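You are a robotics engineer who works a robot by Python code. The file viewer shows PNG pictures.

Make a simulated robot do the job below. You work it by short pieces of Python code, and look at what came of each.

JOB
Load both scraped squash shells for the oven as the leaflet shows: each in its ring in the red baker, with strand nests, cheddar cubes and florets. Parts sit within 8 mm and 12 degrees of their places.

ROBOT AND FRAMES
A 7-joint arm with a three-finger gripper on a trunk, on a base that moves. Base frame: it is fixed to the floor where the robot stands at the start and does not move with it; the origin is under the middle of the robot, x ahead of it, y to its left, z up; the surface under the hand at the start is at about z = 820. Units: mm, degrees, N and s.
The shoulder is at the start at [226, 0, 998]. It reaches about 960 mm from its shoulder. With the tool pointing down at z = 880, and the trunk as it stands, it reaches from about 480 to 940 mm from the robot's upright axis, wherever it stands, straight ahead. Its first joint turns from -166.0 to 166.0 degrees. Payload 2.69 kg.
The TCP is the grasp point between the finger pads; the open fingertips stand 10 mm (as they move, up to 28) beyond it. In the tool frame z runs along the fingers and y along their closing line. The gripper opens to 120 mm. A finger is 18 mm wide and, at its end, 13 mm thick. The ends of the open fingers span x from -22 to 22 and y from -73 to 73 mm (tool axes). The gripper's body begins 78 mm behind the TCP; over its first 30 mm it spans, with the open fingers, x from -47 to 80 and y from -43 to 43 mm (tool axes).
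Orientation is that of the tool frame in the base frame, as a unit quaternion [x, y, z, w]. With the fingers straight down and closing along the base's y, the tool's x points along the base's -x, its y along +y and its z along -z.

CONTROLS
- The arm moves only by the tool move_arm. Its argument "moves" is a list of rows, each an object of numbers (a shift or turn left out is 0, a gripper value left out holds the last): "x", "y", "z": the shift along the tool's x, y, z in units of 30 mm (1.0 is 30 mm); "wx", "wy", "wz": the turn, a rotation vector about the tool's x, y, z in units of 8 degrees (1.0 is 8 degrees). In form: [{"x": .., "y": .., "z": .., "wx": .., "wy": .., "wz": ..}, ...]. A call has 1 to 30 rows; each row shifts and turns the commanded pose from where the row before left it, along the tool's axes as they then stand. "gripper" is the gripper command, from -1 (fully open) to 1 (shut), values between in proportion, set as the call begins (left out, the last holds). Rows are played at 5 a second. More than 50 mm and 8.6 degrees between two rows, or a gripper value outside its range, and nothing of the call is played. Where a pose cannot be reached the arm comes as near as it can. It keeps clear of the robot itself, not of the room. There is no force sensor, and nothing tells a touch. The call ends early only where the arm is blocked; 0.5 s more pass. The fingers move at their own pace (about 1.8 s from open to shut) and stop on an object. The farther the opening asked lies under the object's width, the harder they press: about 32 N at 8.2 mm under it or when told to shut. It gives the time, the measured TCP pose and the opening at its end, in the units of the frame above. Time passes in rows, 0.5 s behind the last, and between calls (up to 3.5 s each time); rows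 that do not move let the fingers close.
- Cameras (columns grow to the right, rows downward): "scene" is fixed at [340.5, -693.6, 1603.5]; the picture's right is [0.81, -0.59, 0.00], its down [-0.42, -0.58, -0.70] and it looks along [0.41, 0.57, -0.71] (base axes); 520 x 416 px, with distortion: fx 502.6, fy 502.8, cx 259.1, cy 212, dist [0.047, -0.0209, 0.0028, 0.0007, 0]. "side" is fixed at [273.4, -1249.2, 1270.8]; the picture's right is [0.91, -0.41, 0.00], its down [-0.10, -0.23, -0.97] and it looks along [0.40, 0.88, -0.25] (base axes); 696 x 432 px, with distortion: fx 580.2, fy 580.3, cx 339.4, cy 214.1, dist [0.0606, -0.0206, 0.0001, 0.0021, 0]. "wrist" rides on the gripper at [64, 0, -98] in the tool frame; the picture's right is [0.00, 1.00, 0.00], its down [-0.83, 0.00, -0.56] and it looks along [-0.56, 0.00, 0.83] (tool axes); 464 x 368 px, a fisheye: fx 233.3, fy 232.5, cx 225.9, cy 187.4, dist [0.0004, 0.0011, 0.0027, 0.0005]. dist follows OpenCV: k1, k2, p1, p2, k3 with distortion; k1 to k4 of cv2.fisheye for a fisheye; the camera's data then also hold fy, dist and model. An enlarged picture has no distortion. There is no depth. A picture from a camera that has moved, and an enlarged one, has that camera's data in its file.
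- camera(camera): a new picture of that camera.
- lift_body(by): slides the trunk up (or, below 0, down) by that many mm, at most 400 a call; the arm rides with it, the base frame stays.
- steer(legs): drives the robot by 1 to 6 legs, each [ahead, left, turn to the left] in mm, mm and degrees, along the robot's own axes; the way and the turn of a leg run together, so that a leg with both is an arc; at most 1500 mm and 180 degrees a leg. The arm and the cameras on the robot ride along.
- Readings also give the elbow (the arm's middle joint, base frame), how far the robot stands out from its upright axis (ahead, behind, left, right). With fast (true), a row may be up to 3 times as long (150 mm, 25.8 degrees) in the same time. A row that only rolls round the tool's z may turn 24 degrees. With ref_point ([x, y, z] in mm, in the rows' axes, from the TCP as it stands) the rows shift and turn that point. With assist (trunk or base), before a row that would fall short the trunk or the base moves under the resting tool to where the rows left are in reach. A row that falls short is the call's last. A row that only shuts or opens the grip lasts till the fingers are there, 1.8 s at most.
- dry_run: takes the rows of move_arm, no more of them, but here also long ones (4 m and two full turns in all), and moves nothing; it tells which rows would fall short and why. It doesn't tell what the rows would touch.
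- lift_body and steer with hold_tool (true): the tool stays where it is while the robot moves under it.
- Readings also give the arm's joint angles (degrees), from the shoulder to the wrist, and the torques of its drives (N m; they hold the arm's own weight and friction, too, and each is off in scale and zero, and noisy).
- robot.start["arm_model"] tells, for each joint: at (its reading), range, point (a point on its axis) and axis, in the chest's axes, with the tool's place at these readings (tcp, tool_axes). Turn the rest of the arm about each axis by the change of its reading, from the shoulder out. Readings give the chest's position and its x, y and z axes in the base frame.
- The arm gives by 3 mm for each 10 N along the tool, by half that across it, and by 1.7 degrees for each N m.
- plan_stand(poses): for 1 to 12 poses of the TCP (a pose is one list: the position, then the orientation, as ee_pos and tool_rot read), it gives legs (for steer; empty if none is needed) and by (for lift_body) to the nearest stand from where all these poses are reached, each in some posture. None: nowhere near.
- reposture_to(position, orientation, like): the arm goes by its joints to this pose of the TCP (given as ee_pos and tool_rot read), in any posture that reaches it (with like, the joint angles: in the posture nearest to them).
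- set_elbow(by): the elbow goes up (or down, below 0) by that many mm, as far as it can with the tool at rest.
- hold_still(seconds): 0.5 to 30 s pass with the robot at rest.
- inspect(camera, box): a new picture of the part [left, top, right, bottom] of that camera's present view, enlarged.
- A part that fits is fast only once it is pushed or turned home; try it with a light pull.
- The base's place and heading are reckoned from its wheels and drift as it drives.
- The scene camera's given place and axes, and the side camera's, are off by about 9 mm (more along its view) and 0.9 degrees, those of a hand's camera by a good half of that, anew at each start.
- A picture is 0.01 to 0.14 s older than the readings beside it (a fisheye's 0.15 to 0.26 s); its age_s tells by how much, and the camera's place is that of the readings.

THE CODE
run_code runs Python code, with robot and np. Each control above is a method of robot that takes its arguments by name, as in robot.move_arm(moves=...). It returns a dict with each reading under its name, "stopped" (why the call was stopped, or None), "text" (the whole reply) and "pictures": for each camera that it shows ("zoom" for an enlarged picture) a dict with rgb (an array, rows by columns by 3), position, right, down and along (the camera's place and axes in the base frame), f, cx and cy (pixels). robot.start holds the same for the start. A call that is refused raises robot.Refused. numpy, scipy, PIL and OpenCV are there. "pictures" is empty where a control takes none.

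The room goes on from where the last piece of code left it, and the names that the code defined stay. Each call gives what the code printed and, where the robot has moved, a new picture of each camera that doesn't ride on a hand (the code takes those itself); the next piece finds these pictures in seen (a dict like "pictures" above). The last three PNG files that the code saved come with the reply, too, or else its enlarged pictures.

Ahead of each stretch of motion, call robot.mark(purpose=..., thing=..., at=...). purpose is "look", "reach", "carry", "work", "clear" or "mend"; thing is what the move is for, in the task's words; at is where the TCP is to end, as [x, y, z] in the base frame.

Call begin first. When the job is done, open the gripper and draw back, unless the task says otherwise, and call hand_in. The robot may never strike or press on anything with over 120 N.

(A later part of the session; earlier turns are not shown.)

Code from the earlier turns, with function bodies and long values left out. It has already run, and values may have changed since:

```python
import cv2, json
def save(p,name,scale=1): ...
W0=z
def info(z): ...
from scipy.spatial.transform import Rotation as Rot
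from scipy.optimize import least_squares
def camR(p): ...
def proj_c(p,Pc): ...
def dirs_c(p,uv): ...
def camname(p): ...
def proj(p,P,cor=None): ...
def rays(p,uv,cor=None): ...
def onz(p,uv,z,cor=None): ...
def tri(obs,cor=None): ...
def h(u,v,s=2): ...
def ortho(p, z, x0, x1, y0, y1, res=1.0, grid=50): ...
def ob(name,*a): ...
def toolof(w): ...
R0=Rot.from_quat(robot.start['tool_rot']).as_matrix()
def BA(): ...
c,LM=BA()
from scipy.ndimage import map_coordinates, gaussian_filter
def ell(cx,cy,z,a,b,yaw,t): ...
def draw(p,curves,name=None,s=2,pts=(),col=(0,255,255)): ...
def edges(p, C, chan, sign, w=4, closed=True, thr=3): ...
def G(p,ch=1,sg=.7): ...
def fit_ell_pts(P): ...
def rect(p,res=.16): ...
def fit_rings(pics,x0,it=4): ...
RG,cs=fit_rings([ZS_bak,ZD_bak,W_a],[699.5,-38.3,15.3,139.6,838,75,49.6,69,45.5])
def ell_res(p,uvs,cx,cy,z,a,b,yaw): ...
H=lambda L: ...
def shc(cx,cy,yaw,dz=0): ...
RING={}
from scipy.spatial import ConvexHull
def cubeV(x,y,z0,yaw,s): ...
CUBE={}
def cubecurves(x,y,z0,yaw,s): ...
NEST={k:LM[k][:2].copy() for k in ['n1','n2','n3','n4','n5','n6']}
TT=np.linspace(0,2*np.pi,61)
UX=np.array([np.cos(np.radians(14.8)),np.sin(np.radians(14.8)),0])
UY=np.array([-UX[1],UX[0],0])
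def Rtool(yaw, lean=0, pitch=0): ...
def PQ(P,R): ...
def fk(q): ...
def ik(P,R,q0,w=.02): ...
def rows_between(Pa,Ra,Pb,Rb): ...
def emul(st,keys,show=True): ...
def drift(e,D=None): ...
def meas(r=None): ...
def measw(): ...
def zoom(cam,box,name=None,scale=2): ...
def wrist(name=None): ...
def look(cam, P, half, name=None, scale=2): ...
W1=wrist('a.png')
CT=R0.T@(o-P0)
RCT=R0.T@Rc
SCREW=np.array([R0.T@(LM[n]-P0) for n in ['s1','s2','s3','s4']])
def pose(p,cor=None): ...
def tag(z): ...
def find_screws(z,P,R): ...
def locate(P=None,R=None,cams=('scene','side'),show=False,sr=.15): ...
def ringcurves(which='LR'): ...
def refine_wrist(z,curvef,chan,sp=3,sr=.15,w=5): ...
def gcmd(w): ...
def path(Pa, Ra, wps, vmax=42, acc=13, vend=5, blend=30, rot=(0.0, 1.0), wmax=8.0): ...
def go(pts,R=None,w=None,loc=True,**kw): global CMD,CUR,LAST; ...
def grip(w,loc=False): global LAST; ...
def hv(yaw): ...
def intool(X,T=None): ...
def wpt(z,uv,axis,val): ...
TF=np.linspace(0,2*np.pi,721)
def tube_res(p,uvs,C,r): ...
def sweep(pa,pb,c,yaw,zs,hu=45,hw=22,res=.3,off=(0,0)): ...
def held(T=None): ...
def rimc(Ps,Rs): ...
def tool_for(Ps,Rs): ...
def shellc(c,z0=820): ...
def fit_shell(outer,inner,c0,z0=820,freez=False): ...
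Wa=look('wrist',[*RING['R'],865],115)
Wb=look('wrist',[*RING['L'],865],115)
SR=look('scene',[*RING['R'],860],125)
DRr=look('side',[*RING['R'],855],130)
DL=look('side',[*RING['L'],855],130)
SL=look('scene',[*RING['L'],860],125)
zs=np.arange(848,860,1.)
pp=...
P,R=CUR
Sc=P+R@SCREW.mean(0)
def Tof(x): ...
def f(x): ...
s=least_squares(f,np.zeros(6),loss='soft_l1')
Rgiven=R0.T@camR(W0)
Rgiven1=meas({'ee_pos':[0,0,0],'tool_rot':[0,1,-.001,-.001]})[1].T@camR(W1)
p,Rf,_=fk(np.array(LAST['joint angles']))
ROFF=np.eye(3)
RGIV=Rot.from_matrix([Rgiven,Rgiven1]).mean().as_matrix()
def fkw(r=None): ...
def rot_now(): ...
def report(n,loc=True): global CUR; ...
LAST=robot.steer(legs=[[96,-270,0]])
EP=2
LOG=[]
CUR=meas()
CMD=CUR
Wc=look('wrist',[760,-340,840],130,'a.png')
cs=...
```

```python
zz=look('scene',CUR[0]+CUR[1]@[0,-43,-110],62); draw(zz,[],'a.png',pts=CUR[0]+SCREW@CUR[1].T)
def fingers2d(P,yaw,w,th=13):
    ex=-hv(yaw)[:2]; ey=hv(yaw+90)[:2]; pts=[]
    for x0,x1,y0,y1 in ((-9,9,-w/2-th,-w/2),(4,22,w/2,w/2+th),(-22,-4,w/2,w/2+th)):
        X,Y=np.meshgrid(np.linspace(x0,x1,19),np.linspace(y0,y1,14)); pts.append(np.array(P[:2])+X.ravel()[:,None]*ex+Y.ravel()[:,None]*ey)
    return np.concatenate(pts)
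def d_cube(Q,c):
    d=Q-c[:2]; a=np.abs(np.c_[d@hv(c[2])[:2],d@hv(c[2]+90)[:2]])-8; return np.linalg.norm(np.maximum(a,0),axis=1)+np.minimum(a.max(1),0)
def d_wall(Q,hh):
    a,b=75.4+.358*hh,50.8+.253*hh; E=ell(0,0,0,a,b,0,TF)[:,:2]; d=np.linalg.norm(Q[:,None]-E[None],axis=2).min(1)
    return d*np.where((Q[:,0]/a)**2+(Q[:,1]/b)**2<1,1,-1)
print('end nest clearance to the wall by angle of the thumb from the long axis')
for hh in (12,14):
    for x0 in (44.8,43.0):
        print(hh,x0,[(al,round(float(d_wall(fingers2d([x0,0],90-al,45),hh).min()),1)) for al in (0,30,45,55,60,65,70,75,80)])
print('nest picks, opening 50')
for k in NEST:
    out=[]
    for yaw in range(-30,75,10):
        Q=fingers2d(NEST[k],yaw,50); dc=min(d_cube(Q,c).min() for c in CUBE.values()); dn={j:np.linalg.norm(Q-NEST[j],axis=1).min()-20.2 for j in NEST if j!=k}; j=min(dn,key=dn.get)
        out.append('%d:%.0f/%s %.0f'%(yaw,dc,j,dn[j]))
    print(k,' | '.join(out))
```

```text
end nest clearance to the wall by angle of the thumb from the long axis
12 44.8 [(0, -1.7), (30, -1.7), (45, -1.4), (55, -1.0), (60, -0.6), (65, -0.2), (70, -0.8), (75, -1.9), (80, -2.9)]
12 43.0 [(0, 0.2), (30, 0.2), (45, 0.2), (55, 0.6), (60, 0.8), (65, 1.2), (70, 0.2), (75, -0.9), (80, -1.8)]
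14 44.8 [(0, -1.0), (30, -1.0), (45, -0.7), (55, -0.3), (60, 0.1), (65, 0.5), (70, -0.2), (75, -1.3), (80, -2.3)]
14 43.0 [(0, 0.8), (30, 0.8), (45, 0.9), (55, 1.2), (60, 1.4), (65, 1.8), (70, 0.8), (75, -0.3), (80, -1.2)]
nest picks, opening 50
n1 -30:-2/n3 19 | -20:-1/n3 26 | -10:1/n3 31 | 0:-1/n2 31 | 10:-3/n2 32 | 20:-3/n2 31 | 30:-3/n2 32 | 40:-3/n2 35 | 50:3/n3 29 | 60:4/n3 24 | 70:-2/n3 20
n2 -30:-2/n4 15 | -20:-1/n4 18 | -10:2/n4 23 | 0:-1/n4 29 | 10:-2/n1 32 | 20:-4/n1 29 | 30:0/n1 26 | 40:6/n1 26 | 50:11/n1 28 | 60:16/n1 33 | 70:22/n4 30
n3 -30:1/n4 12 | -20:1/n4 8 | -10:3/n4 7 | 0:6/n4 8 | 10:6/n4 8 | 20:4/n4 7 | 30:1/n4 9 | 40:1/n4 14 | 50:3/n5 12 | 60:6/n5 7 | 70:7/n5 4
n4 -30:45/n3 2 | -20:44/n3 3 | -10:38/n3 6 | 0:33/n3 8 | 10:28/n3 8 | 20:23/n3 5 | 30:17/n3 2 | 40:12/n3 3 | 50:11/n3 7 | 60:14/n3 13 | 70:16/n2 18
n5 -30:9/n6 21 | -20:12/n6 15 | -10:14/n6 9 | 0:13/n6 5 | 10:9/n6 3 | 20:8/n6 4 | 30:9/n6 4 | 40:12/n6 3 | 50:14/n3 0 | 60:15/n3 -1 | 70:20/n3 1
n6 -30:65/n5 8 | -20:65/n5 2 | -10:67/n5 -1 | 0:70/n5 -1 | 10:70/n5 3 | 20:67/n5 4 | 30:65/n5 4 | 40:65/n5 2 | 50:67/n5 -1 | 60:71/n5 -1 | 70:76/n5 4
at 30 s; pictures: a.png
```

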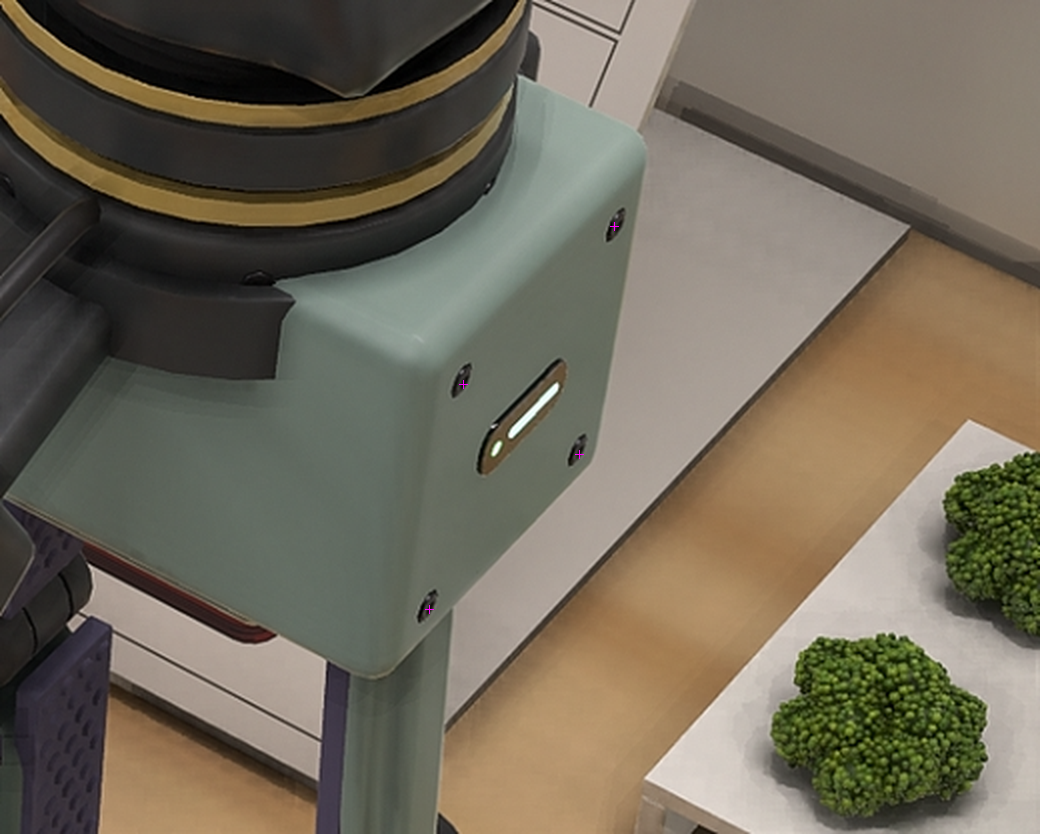

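```python
def find_screws(z,P,R,S=None):
    S=SCREW if S is None else S
    g=gaussian_filter(z['rgb'].astype(float).mean(2),.8); Wp=P+S@R.T; uv=proj(z,Wp); o=pose(z)[0]; s=z['f']/np.linalg.norm(Wp[0]-o)
    cosv=np.sign(S[0,1])*R[:,1]@(o-Wp[0])/np.linalg.norm(o-Wp[0])
    if cosv<.15: return []
    resp=(gaussian_filter(g,3.0*s)-gaussian_filter(g,1.0*s))/(gaussian_filter(g,3.0*s)+10)
    rr=int(7*s); D=np.mgrid[-rr:rr+1,-rr:rr+1].reshape(2,-1).T[:,::-1]
    Q=uv[None]+D[:,None]; v=map_coordinates(resp,[Q[...,1],Q[...,0]],order=1); sc=np.minimum(v,.2).sum(1)+.2*v.sum(1); k=sc.argmax(); out=[]
    Y,X=np.mgrid[0:g.shape[0],0:g.shape[1]]
    for i,q in enumerate(Q[k]):
        area=0
        for it in range(3):
            r=np.hypot(X-q[0],Y-q[1]); m=(r>2.8*s)&(r<3.6*s)
            if not m.any(): break
            bg=np.median(g[m]); w=np.clip((bg*.85-g)/(bg*.25),0,1)*(r<2.9*s); area=w.sum()/s/s
            if w.sum()<1: break
            q=np.array([(w*X).sum(),(w*Y).sum()])/w.sum()
        if .45*13*cosv<area<13*cosv+6: out.append((i,q))
    return out
CUR=locate(sr=.08); print(CUR[0])
def EXT(w): return 28.0-(52.2-np.sqrt(52.2**2-((w-41)/2)**2))
def fmask(z):
    # fingers and body in a wrist picture
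    m=np.zeros(z['rgb'].shape[:2],np.uint8)
    if camname(z)!='wrist': return m
    w=z['w']; e=EXT(w)
    for x0,x1,sg in ((-10,10,-1),(3,23,1),(-23,-3,1)):
        for (za,zb,ya,yb,dx) in ((e-46,e+.5,w/2-.5,w/2+14,0),(e-62,e-43,w/2+1,w/2+21,2.5),(e-90,e-58,w/2+1,max(w/2,20)+21,0)):
            V=np.array([[x,sg*y,zq] for x in (x0-dx,x1+dx) for y in (ya,yb) for zq in (za,zb)]); uv=proj_c(z,(V-CT)@RCT)
            cv2.fillConvexPoly(m,cv2.convexHull(np.clip(uv,-5000,5000).astype(np.int32)),1)
    return cv2.dilate(m,np.ones((5,5),np.uint8))
def hullpts(z,V,step=2.5):
    uv=proj(z,V); hh=ConvexHull(uv).vertices; A=hh; B=np.roll(hh,-1); L=np.linalg.norm(uv[B]-uv[A],axis=1); S=np.r_[0,np.cumsum(L)]
    s=np.arange(step/2,S[-1],step); k=np.searchsorted(S,s)-1; t=(s-S[k])/L[k]
    tg=(uv[B]-uv[A])[k]/L[k][:,None]; n=np.c_[tg[:,1],-tg[:,0]]
    q=uv[A[k]]*(1-t[:,None])+uv[B[k]]*t[:,None]
    if ((q-q.mean(0))*n).sum()<0: n=-n
    return A[k],B[k],t,q,n
def search(chan,q,n,w,sign,thr,mask=None):
    ss=np.arange(-w,w+.01,.25); Q=q[:,None,:]+ss[None,:,None]*n[:,None,:]
    v=map_coordinates(chan,[Q[...,1],Q[...,0]],order=1,mode='nearest'); g=np.gradient(v,.25,axis=1); g=g*sign if sign else np.abs(g)
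    k=g.argmax(1); ok=(g.max(1)>thr)&(k>0)&(k<len(ss)-1)&(q[:,0]>3)&(q[:,1]>3)&(q[:,0]<chan.shape[1]-3)&(q[:,1]<chan.shape[0]-3)
    if mask is not None: ok&=map_coordinates(mask,[Q[...,1],Q[...,0]],order=0,mode='nearest').max(1)==0
    gg=np.maximum(g-0.6*g.max(1)[:,None],0); off=(gg*ss).sum(1)/np.maximum(gg.sum(1),1e-9); off=np.where(np.abs(off-ss[k])<1,off,ss[k])
    return q+off[:,None]*n,ok
def chanof(z,kind):
    c=z['rgb'].astype(float); r,g,b=c[...,0],c[...,1],c[...,2]
    v={'nest':np.clip(r-b,-10,45)*2,'cube':np.clip((r-g)/(r+g+20),0,.22)*400,'green':np.clip((g-np.maximum(r,b))/(r+g+b+20),-.02,.06)*1200,'blue':b,'grey':c.mean(2)}[kind]
    return gaussian_filter(v,.8)
def fit_conv(pics,model,x0,kind,sig,wmm=(4,2,1.2),sign=-1,thr=5,verbose=True):
    x=np.array(x0,float); x0=x.copy(); sig=np.array(sig,float); ch=[chanof(z,kind) for z in pics]; mk=[fmask(z) for z in pics]
    for wm in wmm:
        E=[]
        for z,c,m in zip(pics,ch,mk):
            V=model(x); sc=z['f']/((V.mean(0)-pose(z)[0])@pose(z)[1][:,2]); A,B,t,q,n=hullpts(z,V); e,ok=search(c,q,n,max(2,wm*sc),sign,thr,m); E.append((z,A[ok],B[ok],t[ok,None],e[ok],n[ok],sc))
        def f(x):
            V=model(x); r=[]
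            for z,A,B,t,e,n,sc in E:
                uv=proj(z,V); r.append(((uv[A]*(1-t)+uv[B]*t-e)*n).sum(1)/sc/.4)
            return np.r_[np.concatenate(r),(x-x0)/sig]
        s=least_squares(f,x,loss='cauchy'); x=s.x
    if verbose: print('  fit',x,'n',[len(e[1]) for e in E],'med',round(float(np.median(np.abs(s.fun))*.4),2))
    return x
A48=np.linspace(0,2*np.pi,48,endpoint=False)
def nestV(x,y,z0,r=20.2,hh=23,ft=5,fb=3):
    V=[ell(x,y,z0+hh-ft+ft*np.sin(a),r-ft+ft*np.cos(a),r-ft+ft*np.cos(a),0,A48) for a in np.radians([0,22,45,68,90])]+[ell(x,y,z0+fb-fb*np.sin(a),r-fb+fb*np.cos(a),r-fb+fb*np.cos(a),0,A48) for a in np.radians([0,45,90])]
    return np.concatenate(V)
Wc['T']=CUR
for k in NEST:
    zs_=look('scene',[*NEST[k],842],70); zd=look('side',[*NEST[k],842],90)
    print(k,NEST[k]); x=fit_conv([zs_,zd,Wc],lambda x:nestV(*x),[*NEST[k],829.7,20.2,23,5,3],'nest',[5,5,2,2,3,2,1],wmm=(2,1.5,1.2))
for k in CUBE:
    zs_=look('scene',[*CUBE[k][:2],838],70); zd=look('side',[*CUBE[k][:2],838],90)
    print(k,CUBE[k]); x=fit_conv([zs_,zd,Wc],lambda x:cubeV(*x),[*CUBE[k][:2],829.7,CUBE[k][2],16],'cube',[5,5,2,10,2],wmm=(2,1.5,1.2))
```

```text
locate [4, 4] shift [ 0.28  0.61 -0.11] rot [ 0.01  0.01 -0.01] res 0.28
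[ 752.15 -296.66  986.18]
n1 [ 718.49 -320.77]
  fit [ 718.32 -320.8   827.64   20.64   24.57    6.67    6.48] n [195, 146, 66] med 0.18
n2 [ 727.67 -410.36]
  fit [ 727.82 -410.38  828.18   20.68   24.5     8.14    4.9 ] n [214, 171, 86] med 0.17
n3 [ 794.35 -310.72]
  fit [ 794.54 -310.71  827.69   20.6    24.61    6.76    5.72] n [204, 160, 51] med 0.15
n4 [ 798.64 -376.71]
  fit [ 799.24 -376.35  828.08   20.58   24.22    6.6     4.95] n [212, 189, 65] med 0.14
n5 [ 857.19 -312.21]
  fit [ 857.32 -312.41  828.04   20.64   25.99    9.71    5.29] n [200, 102, 26] med 0.14
n6 [ 882.33 -369.54]
  fit [ 882.34 -369.76  827.65   20.61   25.96    8.81    6.14] n [174, 136, 7] med 0.1
c1 [ 665.29 -296.89   30.54]
  fit [ 665.24 -297.52  829.62   28.74   16.56] n [122, 126, 38] med 0.14
c2 [ 671.94 -333.56  -23.63]
  fit [ 671.6  -334.21  829.38  -24.16   16.77] n [124, 123, 41] med 0.11
c3 [ 734.6  -362.09   39.25]
  fit [ 733.82 -363.01  829.19   37.04   16.79] n [124, 93, 39] med 0.12
c4 [ 716.91 -270.6     7.07]
  fit [ 716.78 -270.81  829.43    9.     16.62] n [121, 75, 32] med 0.11
c5 [ 758.58 -263.01    6.44]
  fit [ 758.23 -263.53  829.29    7.51   16.6 ] n [114, 89, 28] med 0.09
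c6 [ 785.75 -258.22    2.7 ]
  fit [ 785.59 -258.74  829.36    3.48   16.59] n [116, 113, 23] med 0.12
c7 [ 827.5  -250.25   -9.92]
  fit [ 828.14 -250.11  829.03  -10.24   16.56] n [86, 94, 26] med 0.08
c8 [ 864.91 -252.37   -9.94]
  fit [ 865.45 -252.49  829.38  -11.84   16.57] n [81, 107, 30] med 0.09
at 30 s; pictures: 173_zoom.png, 174_zoom.png, 175_zoom.png
```

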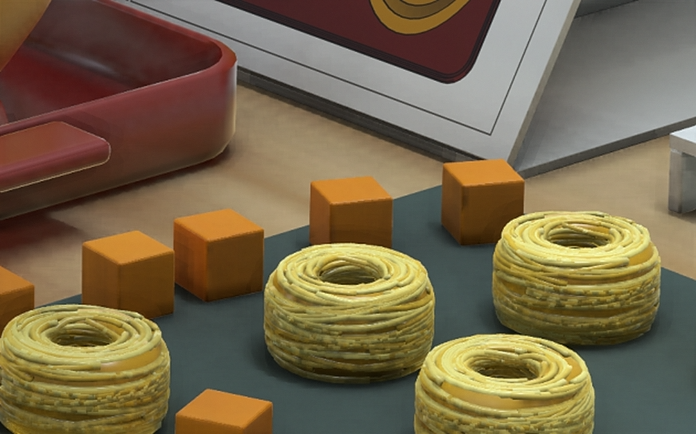

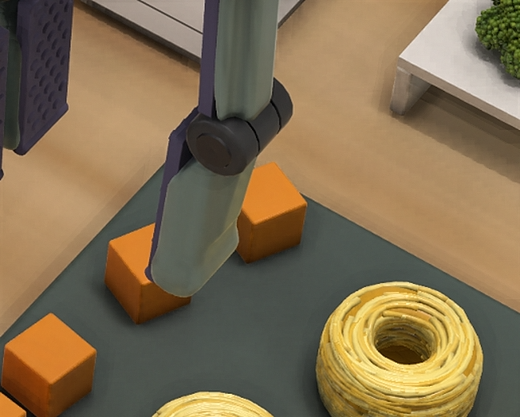

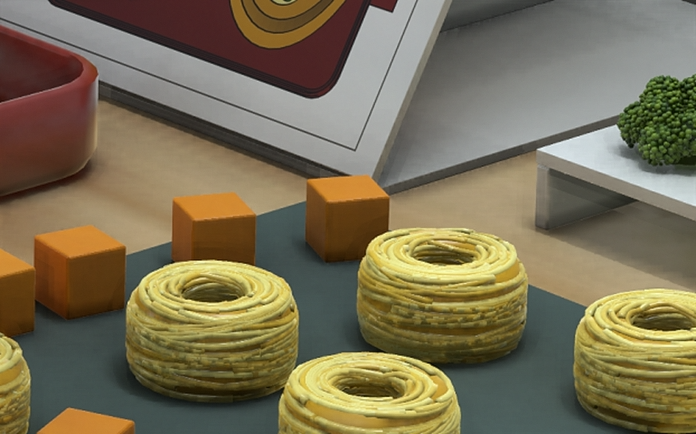

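```python
NEST={'n1':np.array([718.3,-320.8]),'n2':np.array([727.8,-410.4]),'n3':np.array([794.5,-310.7]),'n4':np.array([799.2,-376.4]),'n5':np.array([857.3,-312.4]),'n6':np.array([882.3,-369.8])}
CUBE={'c1':np.array([665.2,-297.5,28.7]),'c2':np.array([671.6,-334.2,-24.2]),'c3':np.array([733.9,-362.9,37.2]),'c4':np.array([716.8,-270.8,9.0]),'c5':np.array([758.2,-263.5,7.5]),'c6':np.array([785.6,-258.7,3.5]),'c7':np.array([828.0,-250.1,-10.2]),'c8':np.array([865.4,-252.5,-11.8])}
ZB=829.5; ZF=853.0
nestM=lambda z0:(lambda x:nestV(x[0],x[1],z0-1.6,20.6,24.5,7,5.5))
def outline(z,V):
    uv=proj(z,V); k=ConvexHull(uv).vertices; return V[np.r_[k,k[0]]]
def see_nest(k,name='a.png'):
    z=look('wrist',[*NEST[k],842],48); x=fit_conv([z],nestM(ZB),NEST[k],'nest',[4,4]); print('  nest seen off by',x-NEST[k])
    draw(z,[outline(z,nestM(ZB)(x)),ell(*x,851.5,7.5,7.5,0,TT)],name); return x
robot.mark(purpose='reach',thing='strand nest',at=[*NEST['n3'].round(0).tolist(),870])
go([[*NEST['n3'],945],[*NEST['n3'],897]],Rtool(5),w=50,blend=35,rot=(0,.8))
xn=see_nest('n3')
```

```text
locate [4, 4] shift [ 0.46 -1.2   0.65] rot [ 0.01  0.   -0.01] res 0.22
rows 6 t 31.6 stopped None w 50.5 at [ 794.96 -311.9   897.65] true-aim [ 0.46 -1.2   0.65] [0.11 0.14 0.32] read-true [-2.66 -1.3   1.15] fk-true [-3.26 -2.58  1.48] q [-37. 106.  80. 112.  71.  93.  97.] trunk 38.0
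  fit [ 794.46 -309.57] n [236] med 0.3
  nest seen off by [-0.04  1.13]
at 32 s; pictures: scene, side, a.png
```

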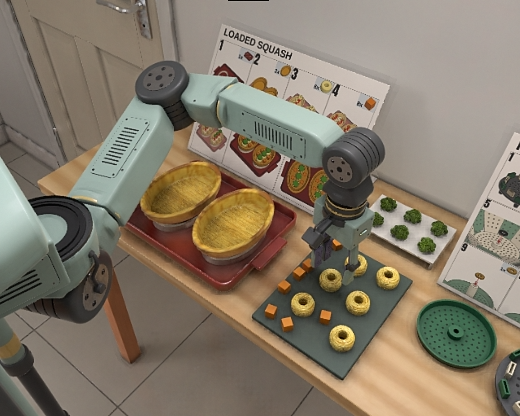

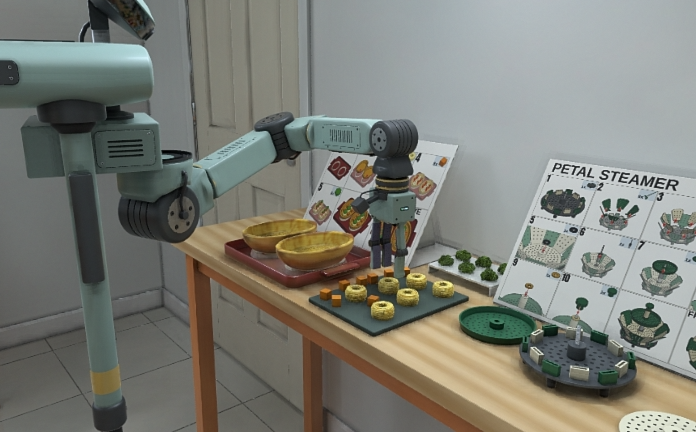

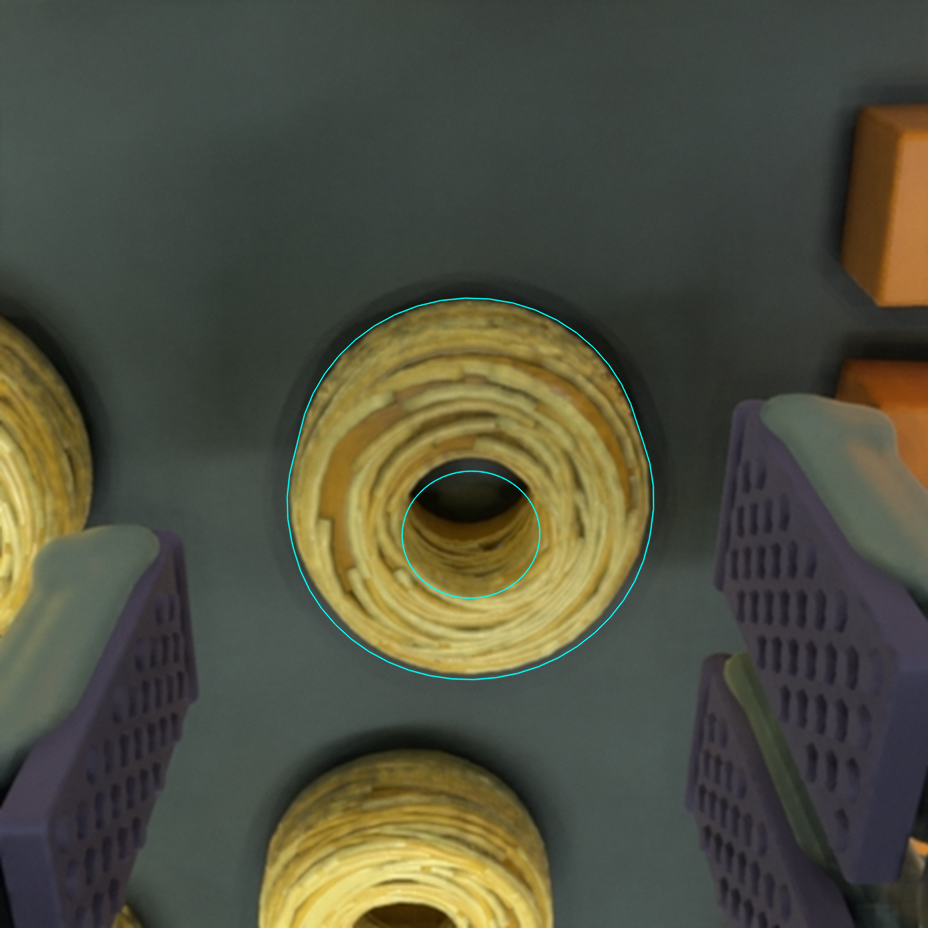

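```python
nestM=lambda z0:(lambda x:nestV(x[0],x[1],z0-1.2,20.3+x[2],23.8,7,5.5))
def see_nest(k,name='a.png'):
    z=look('wrist',[*NEST[k],842],48); x=fit_conv([z],nestM(ZB),[*NEST[k],0],'nest',[4,4,1]); print('  nest seen off by',x[:2]-NEST[k])
    draw(z,[outline(z,nestM(ZB)(x)),ell(*x[:2],850.5,7.5,7.5,0,TT)],name); return x[:2]
xn=see_nest('n3',None)
go([[*xn,870]],Rtool(5)); xn=see_nest('n3','a.png'); print('in tool',intool([*xn,ZB]))
grip(35.5,loc=True); xn=see_nest('n3','b.png'); NH=intool([*xn,ZB]); print('in tool',NH)
```

```text
fit [ 794.19 -309.64   -0.01] n [232] med 0.1
  nest seen off by [-0.31  1.06]
locate [4, 4] shift [ 0.3   0.1  -0.56] rot [-0. -0. -0.] res 0.42
rows 3 t 32.6 stopped None w 50.5 at [ 794.49 -309.54  869.44] true-aim [ 0.3   0.1  -0.56] [-0.07 -0.13 -0.16] read-true [-2.99 -1.76  0.76] fk-true [-3.37 -2.58  1.16] q [-38. 104.  82. 115.  74.  91.  97.] trunk 38.0
  fit [ 793.58 -309.32   -0.03] n [227] med 0.14
  nest seen off by [-0.92  1.38]
in tool [ 0.98  0.36 39.94]
locate [4, 4] shift [0.2  0.3  1.06] rot [ 0.01  0.01 -0.01] res 0.26
rows 1 t 33.7 stopped None w 39.2 at [ 794.69 -309.24  870.5 ] true-aim [0.2  0.3  1.06] [-0.06 -0.06 -0.04] read-true [-2.49 -1.66 -0.5 ] fk-true [-3.45 -2.47  1.13] q [-38. 104.  82. 115.  74.  91.  97.] trunk 38.0
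  fit [ 794.61 -308.87    0.25] n [147] med 0.1
  nest seen off by [0.11 1.83]
in tool [ 0.18  0.48 41.  ]
at 34 s; pictures: scene, side, a.png, b.png
```

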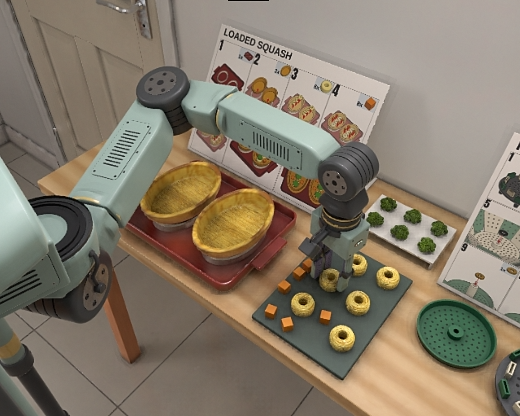

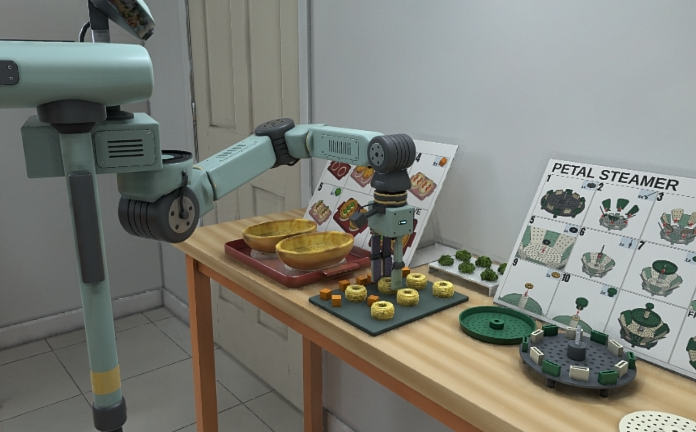

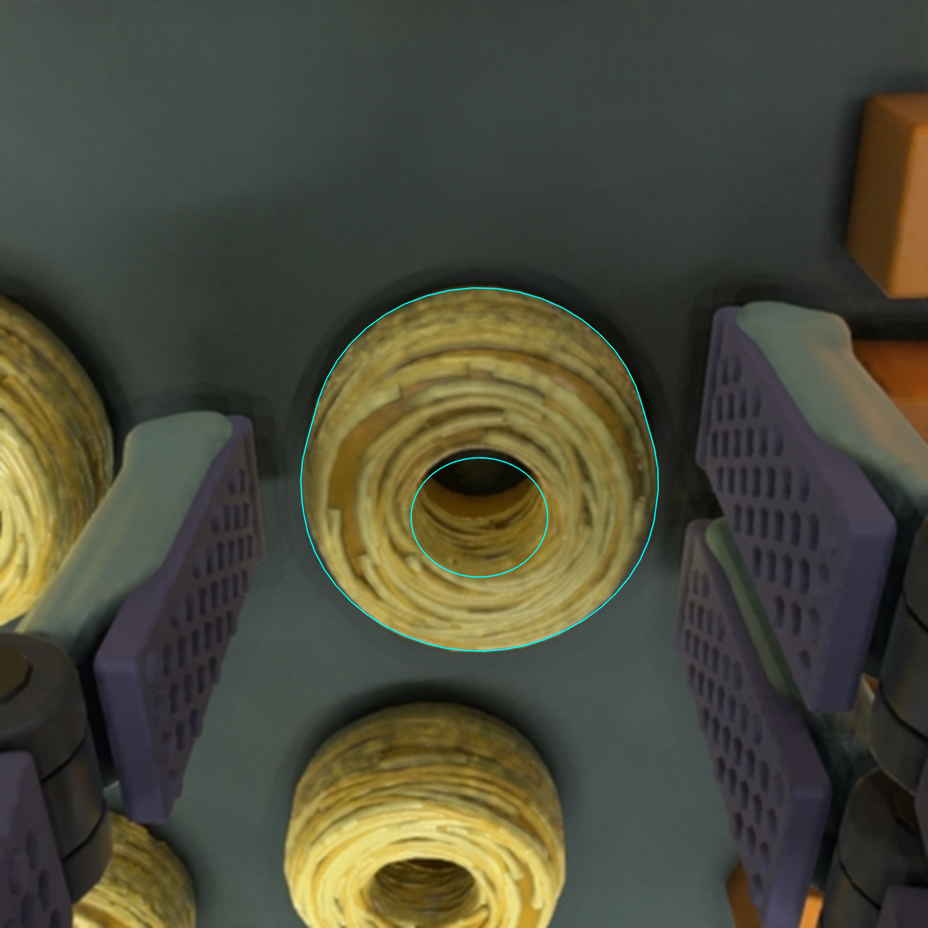

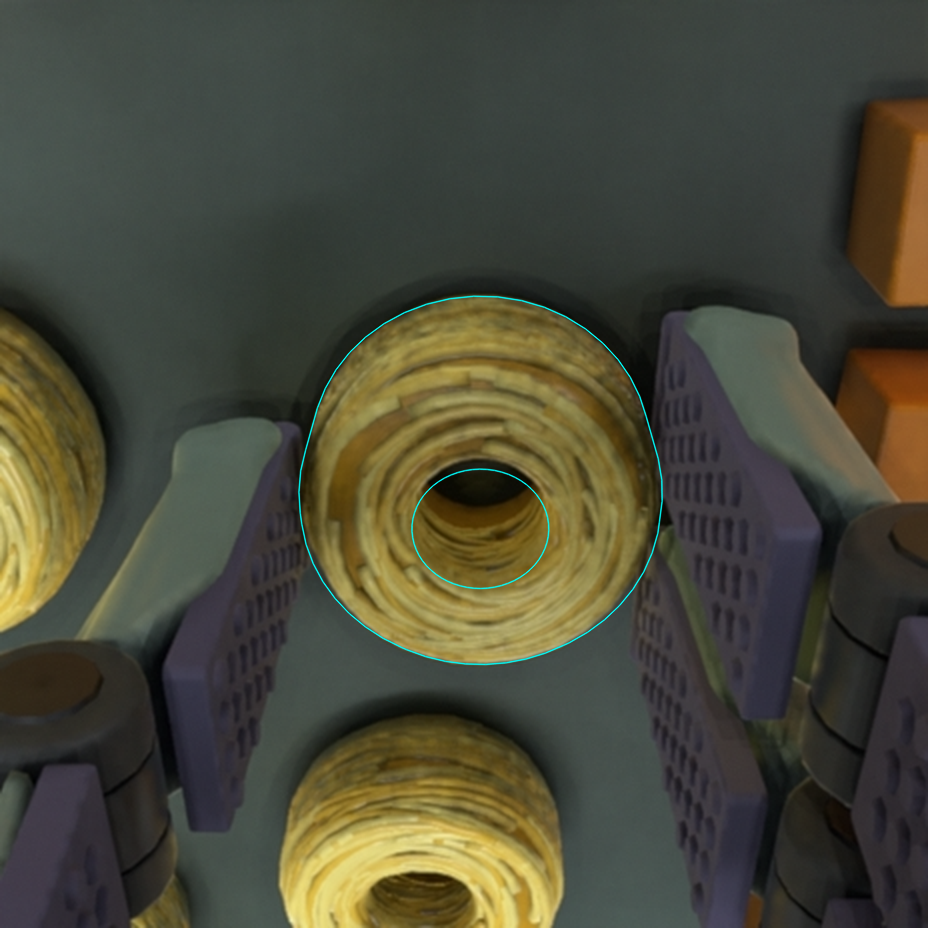

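```python
_ch=chanof
def chanof(z,kind):
    if kind=='shell':
        c=z['rgb'].astype(float); return gaussian_filter(np.clip((c[...,1]-c[...,2])/(c[...,1]+c[...,2]+20),0,.35)*250,.8)
    return _ch(z,kind)
A96=np.linspace(0,2*np.pi,96,endpoint=False)
def shellV(x,y,yaw,z0,a=96.6,b=65.2,rad=4):
    V=[ell(x,y,z0+52.5+rad*np.sin(t),a-rad+rad*np.cos(t),b-rad+rad*np.cos(t),yaw,A96) for t in np.radians([-20,0,22,45,68,90])]
    for dz in (6,12,18,24,30,36,42):
        k=np.sqrt(1-(dz/60.)**2)*.992; V.append(ell(x,y,z0+53-dz,a*k,b*k,yaw,A96))
    return np.concatenate(V)
SHL={}
for k,pics in (('R',[Wa,SR,DRr]),('L',[Wb,look('scene',[*RING['L'],860],125),look('side',[*RING['L'],855],130)])):
    x=fit_conv(pics,lambda x:shellV(*x),[*RING[k],14.8,825,96.6,65.2],'shell',[4,4,3,2,1,1],wmm=(3,2,2)); SHL[k]=x; print(k,(x[:2]-RING[k])@UX[:2],(x[:2]-RING[k])@UY[:2])
    draw(pics[0],[outline(pics[0],shellV(*x))],k+'.png')
def spot(k,u,v):
    c=SHL[k]; return c[:2]+hv(c[2])[:2]*u+hv(c[2]+90)[:2]*v
```

```text
fit [ 720.99 -107.02   13.96  826.1    97.06   65.36] n [161, 378, 321] med 0.33
R 0.967228025046365 -0.44674923575861053
  fit [684.67  30.66  12.01 825.69  97.11  65.67] n [245, 339, 300] med 0.36
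L 0.9501838012466365 0.5924798299149402
at 34 s; pictures: R.png, L.png
```

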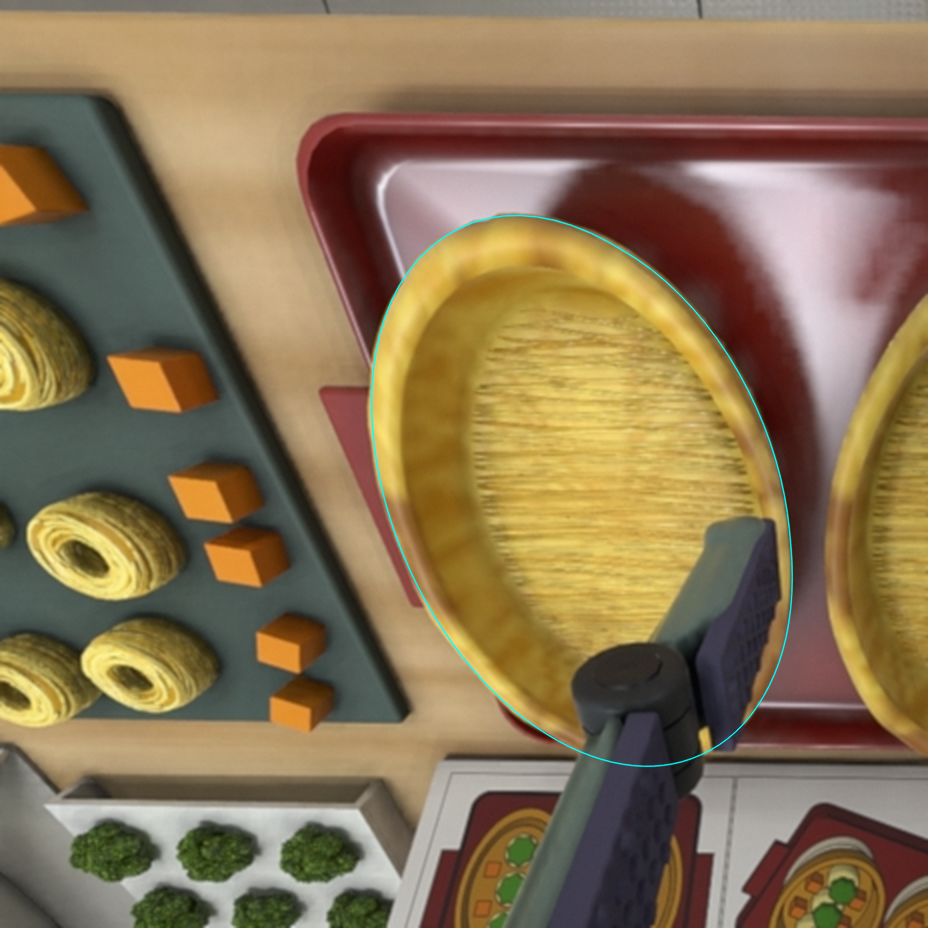

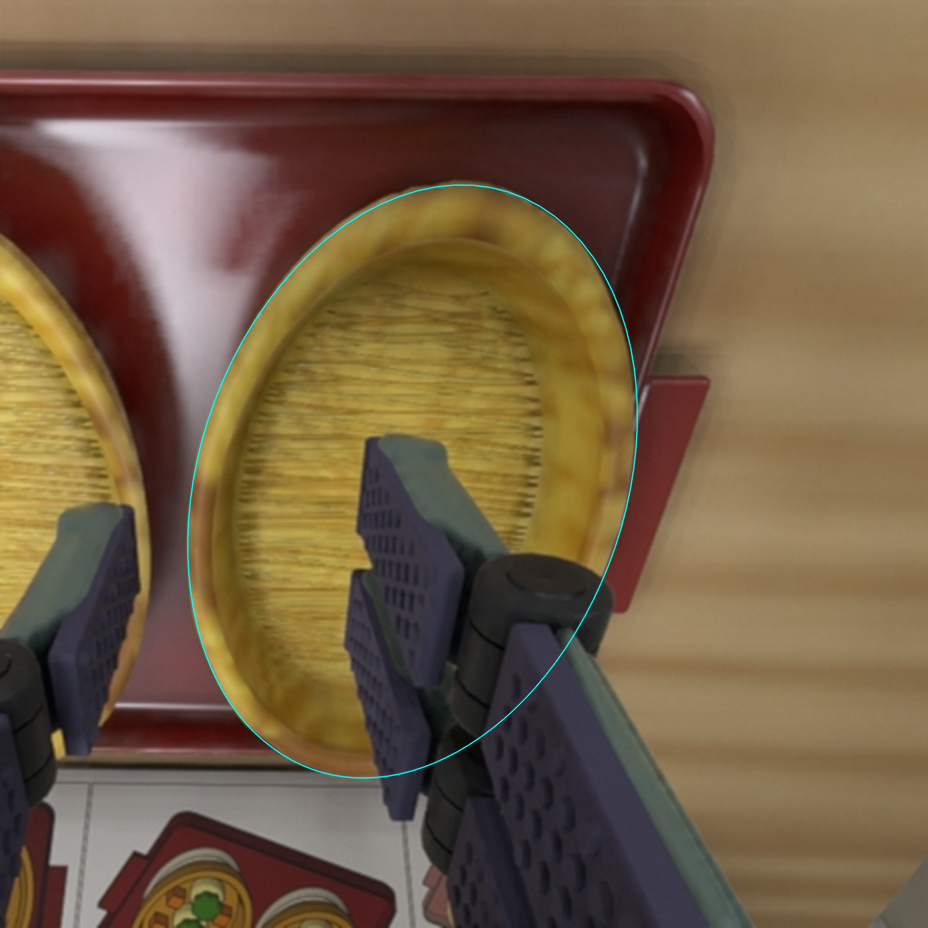

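```python
SHL['L'][2]=13.0; SHL['R'][2]=14.2
def place_pose(xy,z0,yaw,inh):
    R=Rtool(yaw); return np.array([xy[0],xy[1],z0])-R@inh,R
NH=np.array([0.2,0.3,41.0])
Pp,Rp=place_pose(spot('L',-43.2,0),ZF,13-25,NH)
robot.mark(purpose='carry',thing='strand nest into the left squash shell',at=Pp.round(0).tolist())
ZC=952
go([[*CUR[0][:2],ZC],[*Pp[:2],ZC],Pp+[0,0,22]],Rp,blend=[45,30],rot=(.15,.85))
def see_shell(k,name='a.png',extra=()):
    c=SHL[k]; z=look('wrist',[*spot(k,-15,0),875],105)
    x=fit_conv([z],lambda x:shellV(x[0],x[1],c[2],c[3],c[4],c[5]),c[:2],'shell',[3,3],wmm=(3,2,2)); print('  shell seen off by',x-c[:2])
    draw(z,[outline(z,shellV(x[0],x[1],*c[2:])),ell(*x,ZF,75.4,50.8,c[2],TT)]+list(extra),name); return x-c[:2]
off=see_shell('L')
Pn=CUR[0]+CUR[1]@NH; zs_=look('scene',Pn,80); zd=look('side',Pn+[0,0,10],100)
draw(zs_,[outline(zs_,nestM(Pn[2])([*Pn[:2],0]))],'b.png'); draw(zd,[outline(zd,nestM(Pn[2])([*Pn[:2],0]))],'c.png')
```

```text
locate [4, 4] shift [ 1.6   0.33 -0.95] rot [ 0.01 -0.   -0.  ] res 0.22
rows 14 t 36.9 stopped None w 39.2 at [644.31  20.94 915.05] true-aim [ 1.6   0.33 -0.95] [ 0.09 -0.05  0.11] read-true [-4.11 -2.04  0.55] fk-true [-4.86 -2.55  0.84] q [-102.   97.   64.  135.   66.  103.  155.] trunk 38.0
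  fit [685.19  32.45] n [151] med 0.52
  shell seen off by [0.52 1.79]
at 37 s; pictures: scene, side, a.png, b.png, c.png
```

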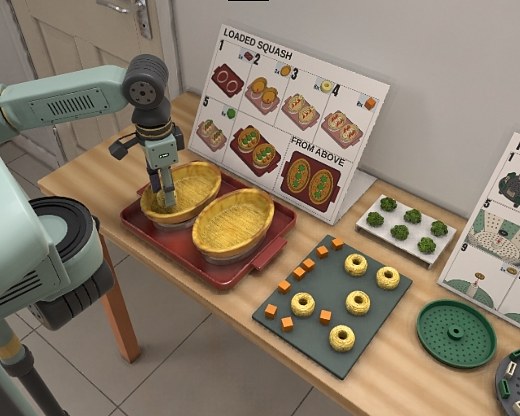

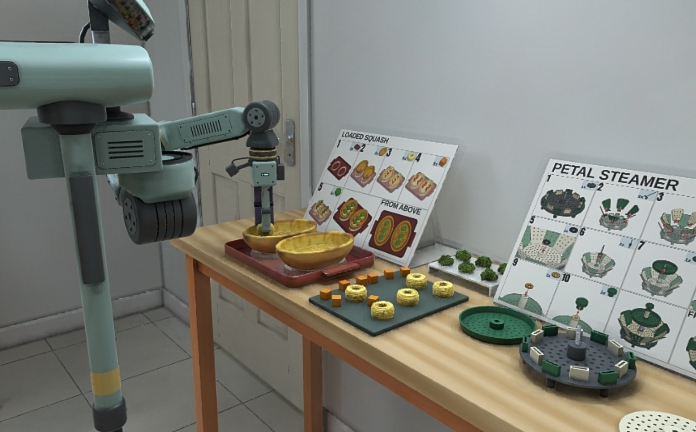

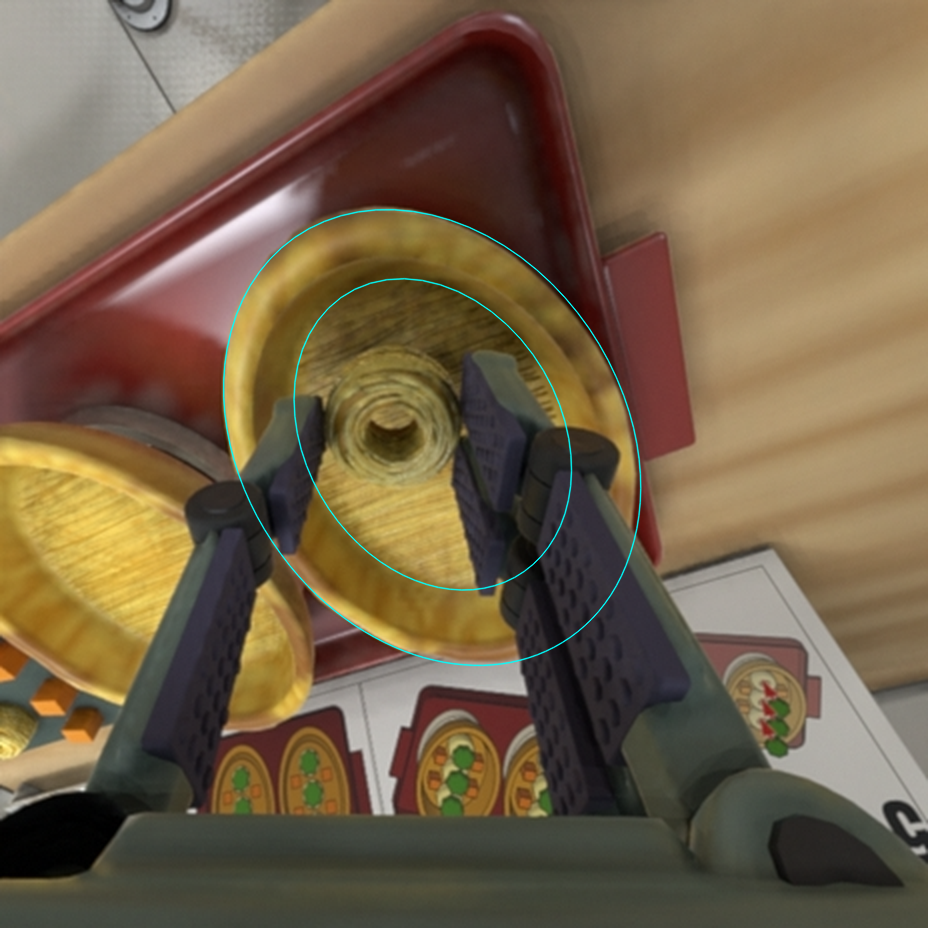

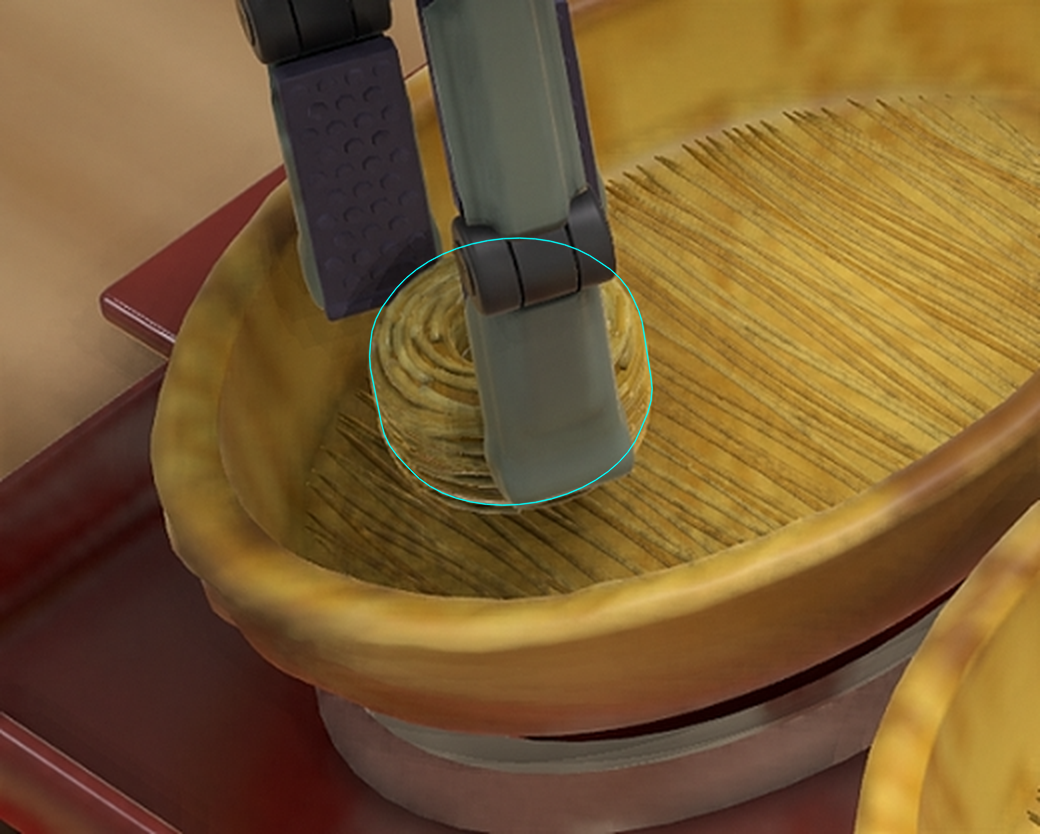

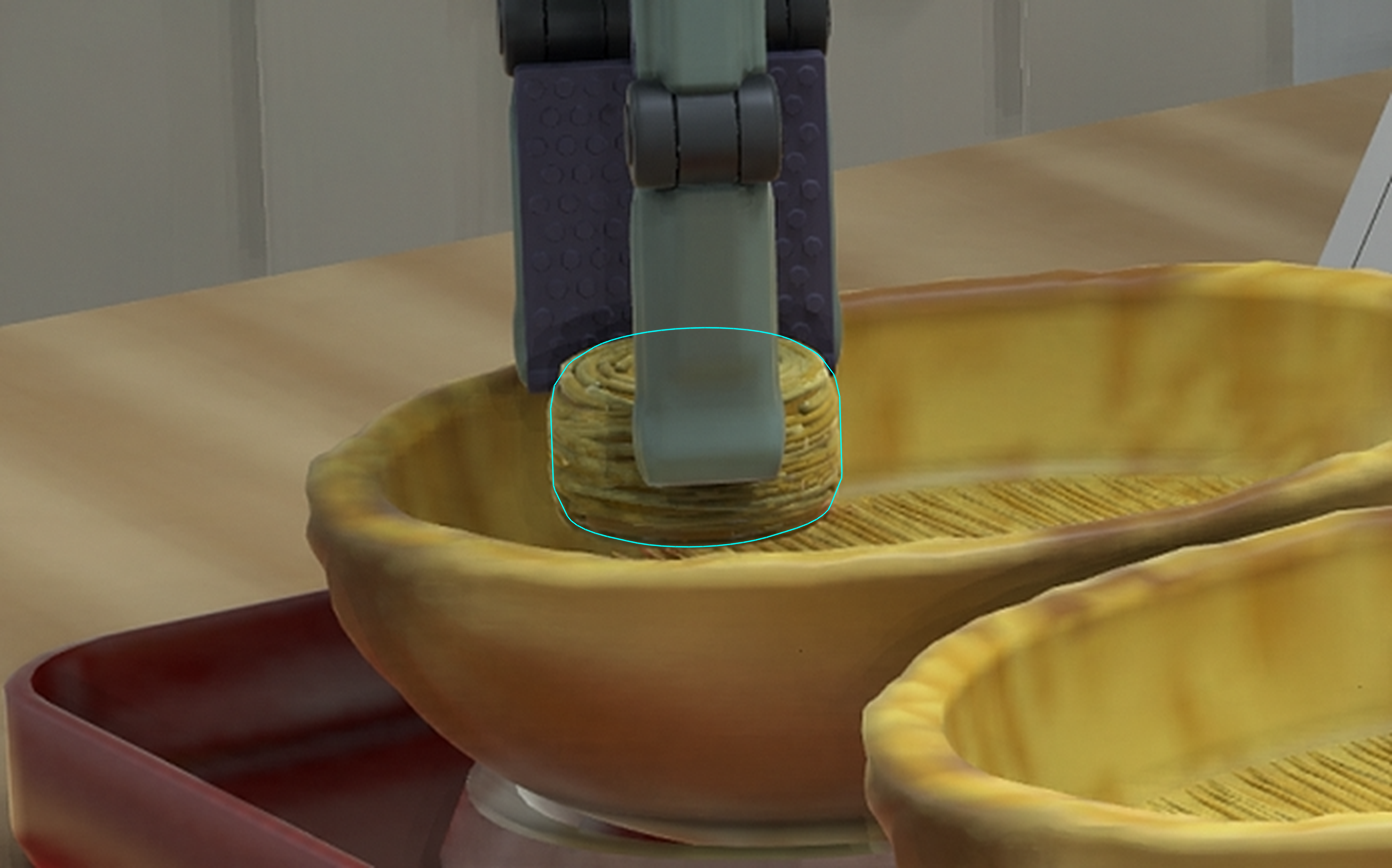

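```python
LOCOFF=np.array([0,-1.3,0])
_loc=locate
def locate(P=None,R=None,**k):
    if P is None: P,R=CUR
    P,R=_loc(P-LOCOFF,R,**k); return P+LOCOFF,R
CUR=(CUR[0]+LOCOFF,CUR[1])
Pp,Rp=place_pose(spot('L',-43.2,0)+[.2,.2],ZF,13-25,NH)
go([Pp],Rp,acc=7,vend=3)
Pn=CUR[0]+CUR[1]@NH; print('nest',Pn,'torques',LAST['joint torques'])
z=look('wrist',Pn+[0,0,12],60,'a.png'); zs_=look('scene',Pn,80,'b.png')
```

```text
locate [4, 4] shift [-0.5   0.62  1.21] rot [ 0. -0. -0.] res 0.2
rows 4 t 37.9 stopped None w 39.2 at [642.41  21.43 895.21] true-aim [-0.5   0.62  1.21] [ 0.09 -0.07  0.14] read-true [-4.31 -0.13 -0.51] fk-true [-5.39 -1.29  0.51] q [-103.   95.   66.  136.   69.  102.  155.] trunk 38.0
nest [642.33  21.83 854.21] torques [-0.01, 9.73, -6.51, -1.7, -0.08, 0.13, -0.04]
at 38 s; pictures: scene, side, a.png, b.png
```

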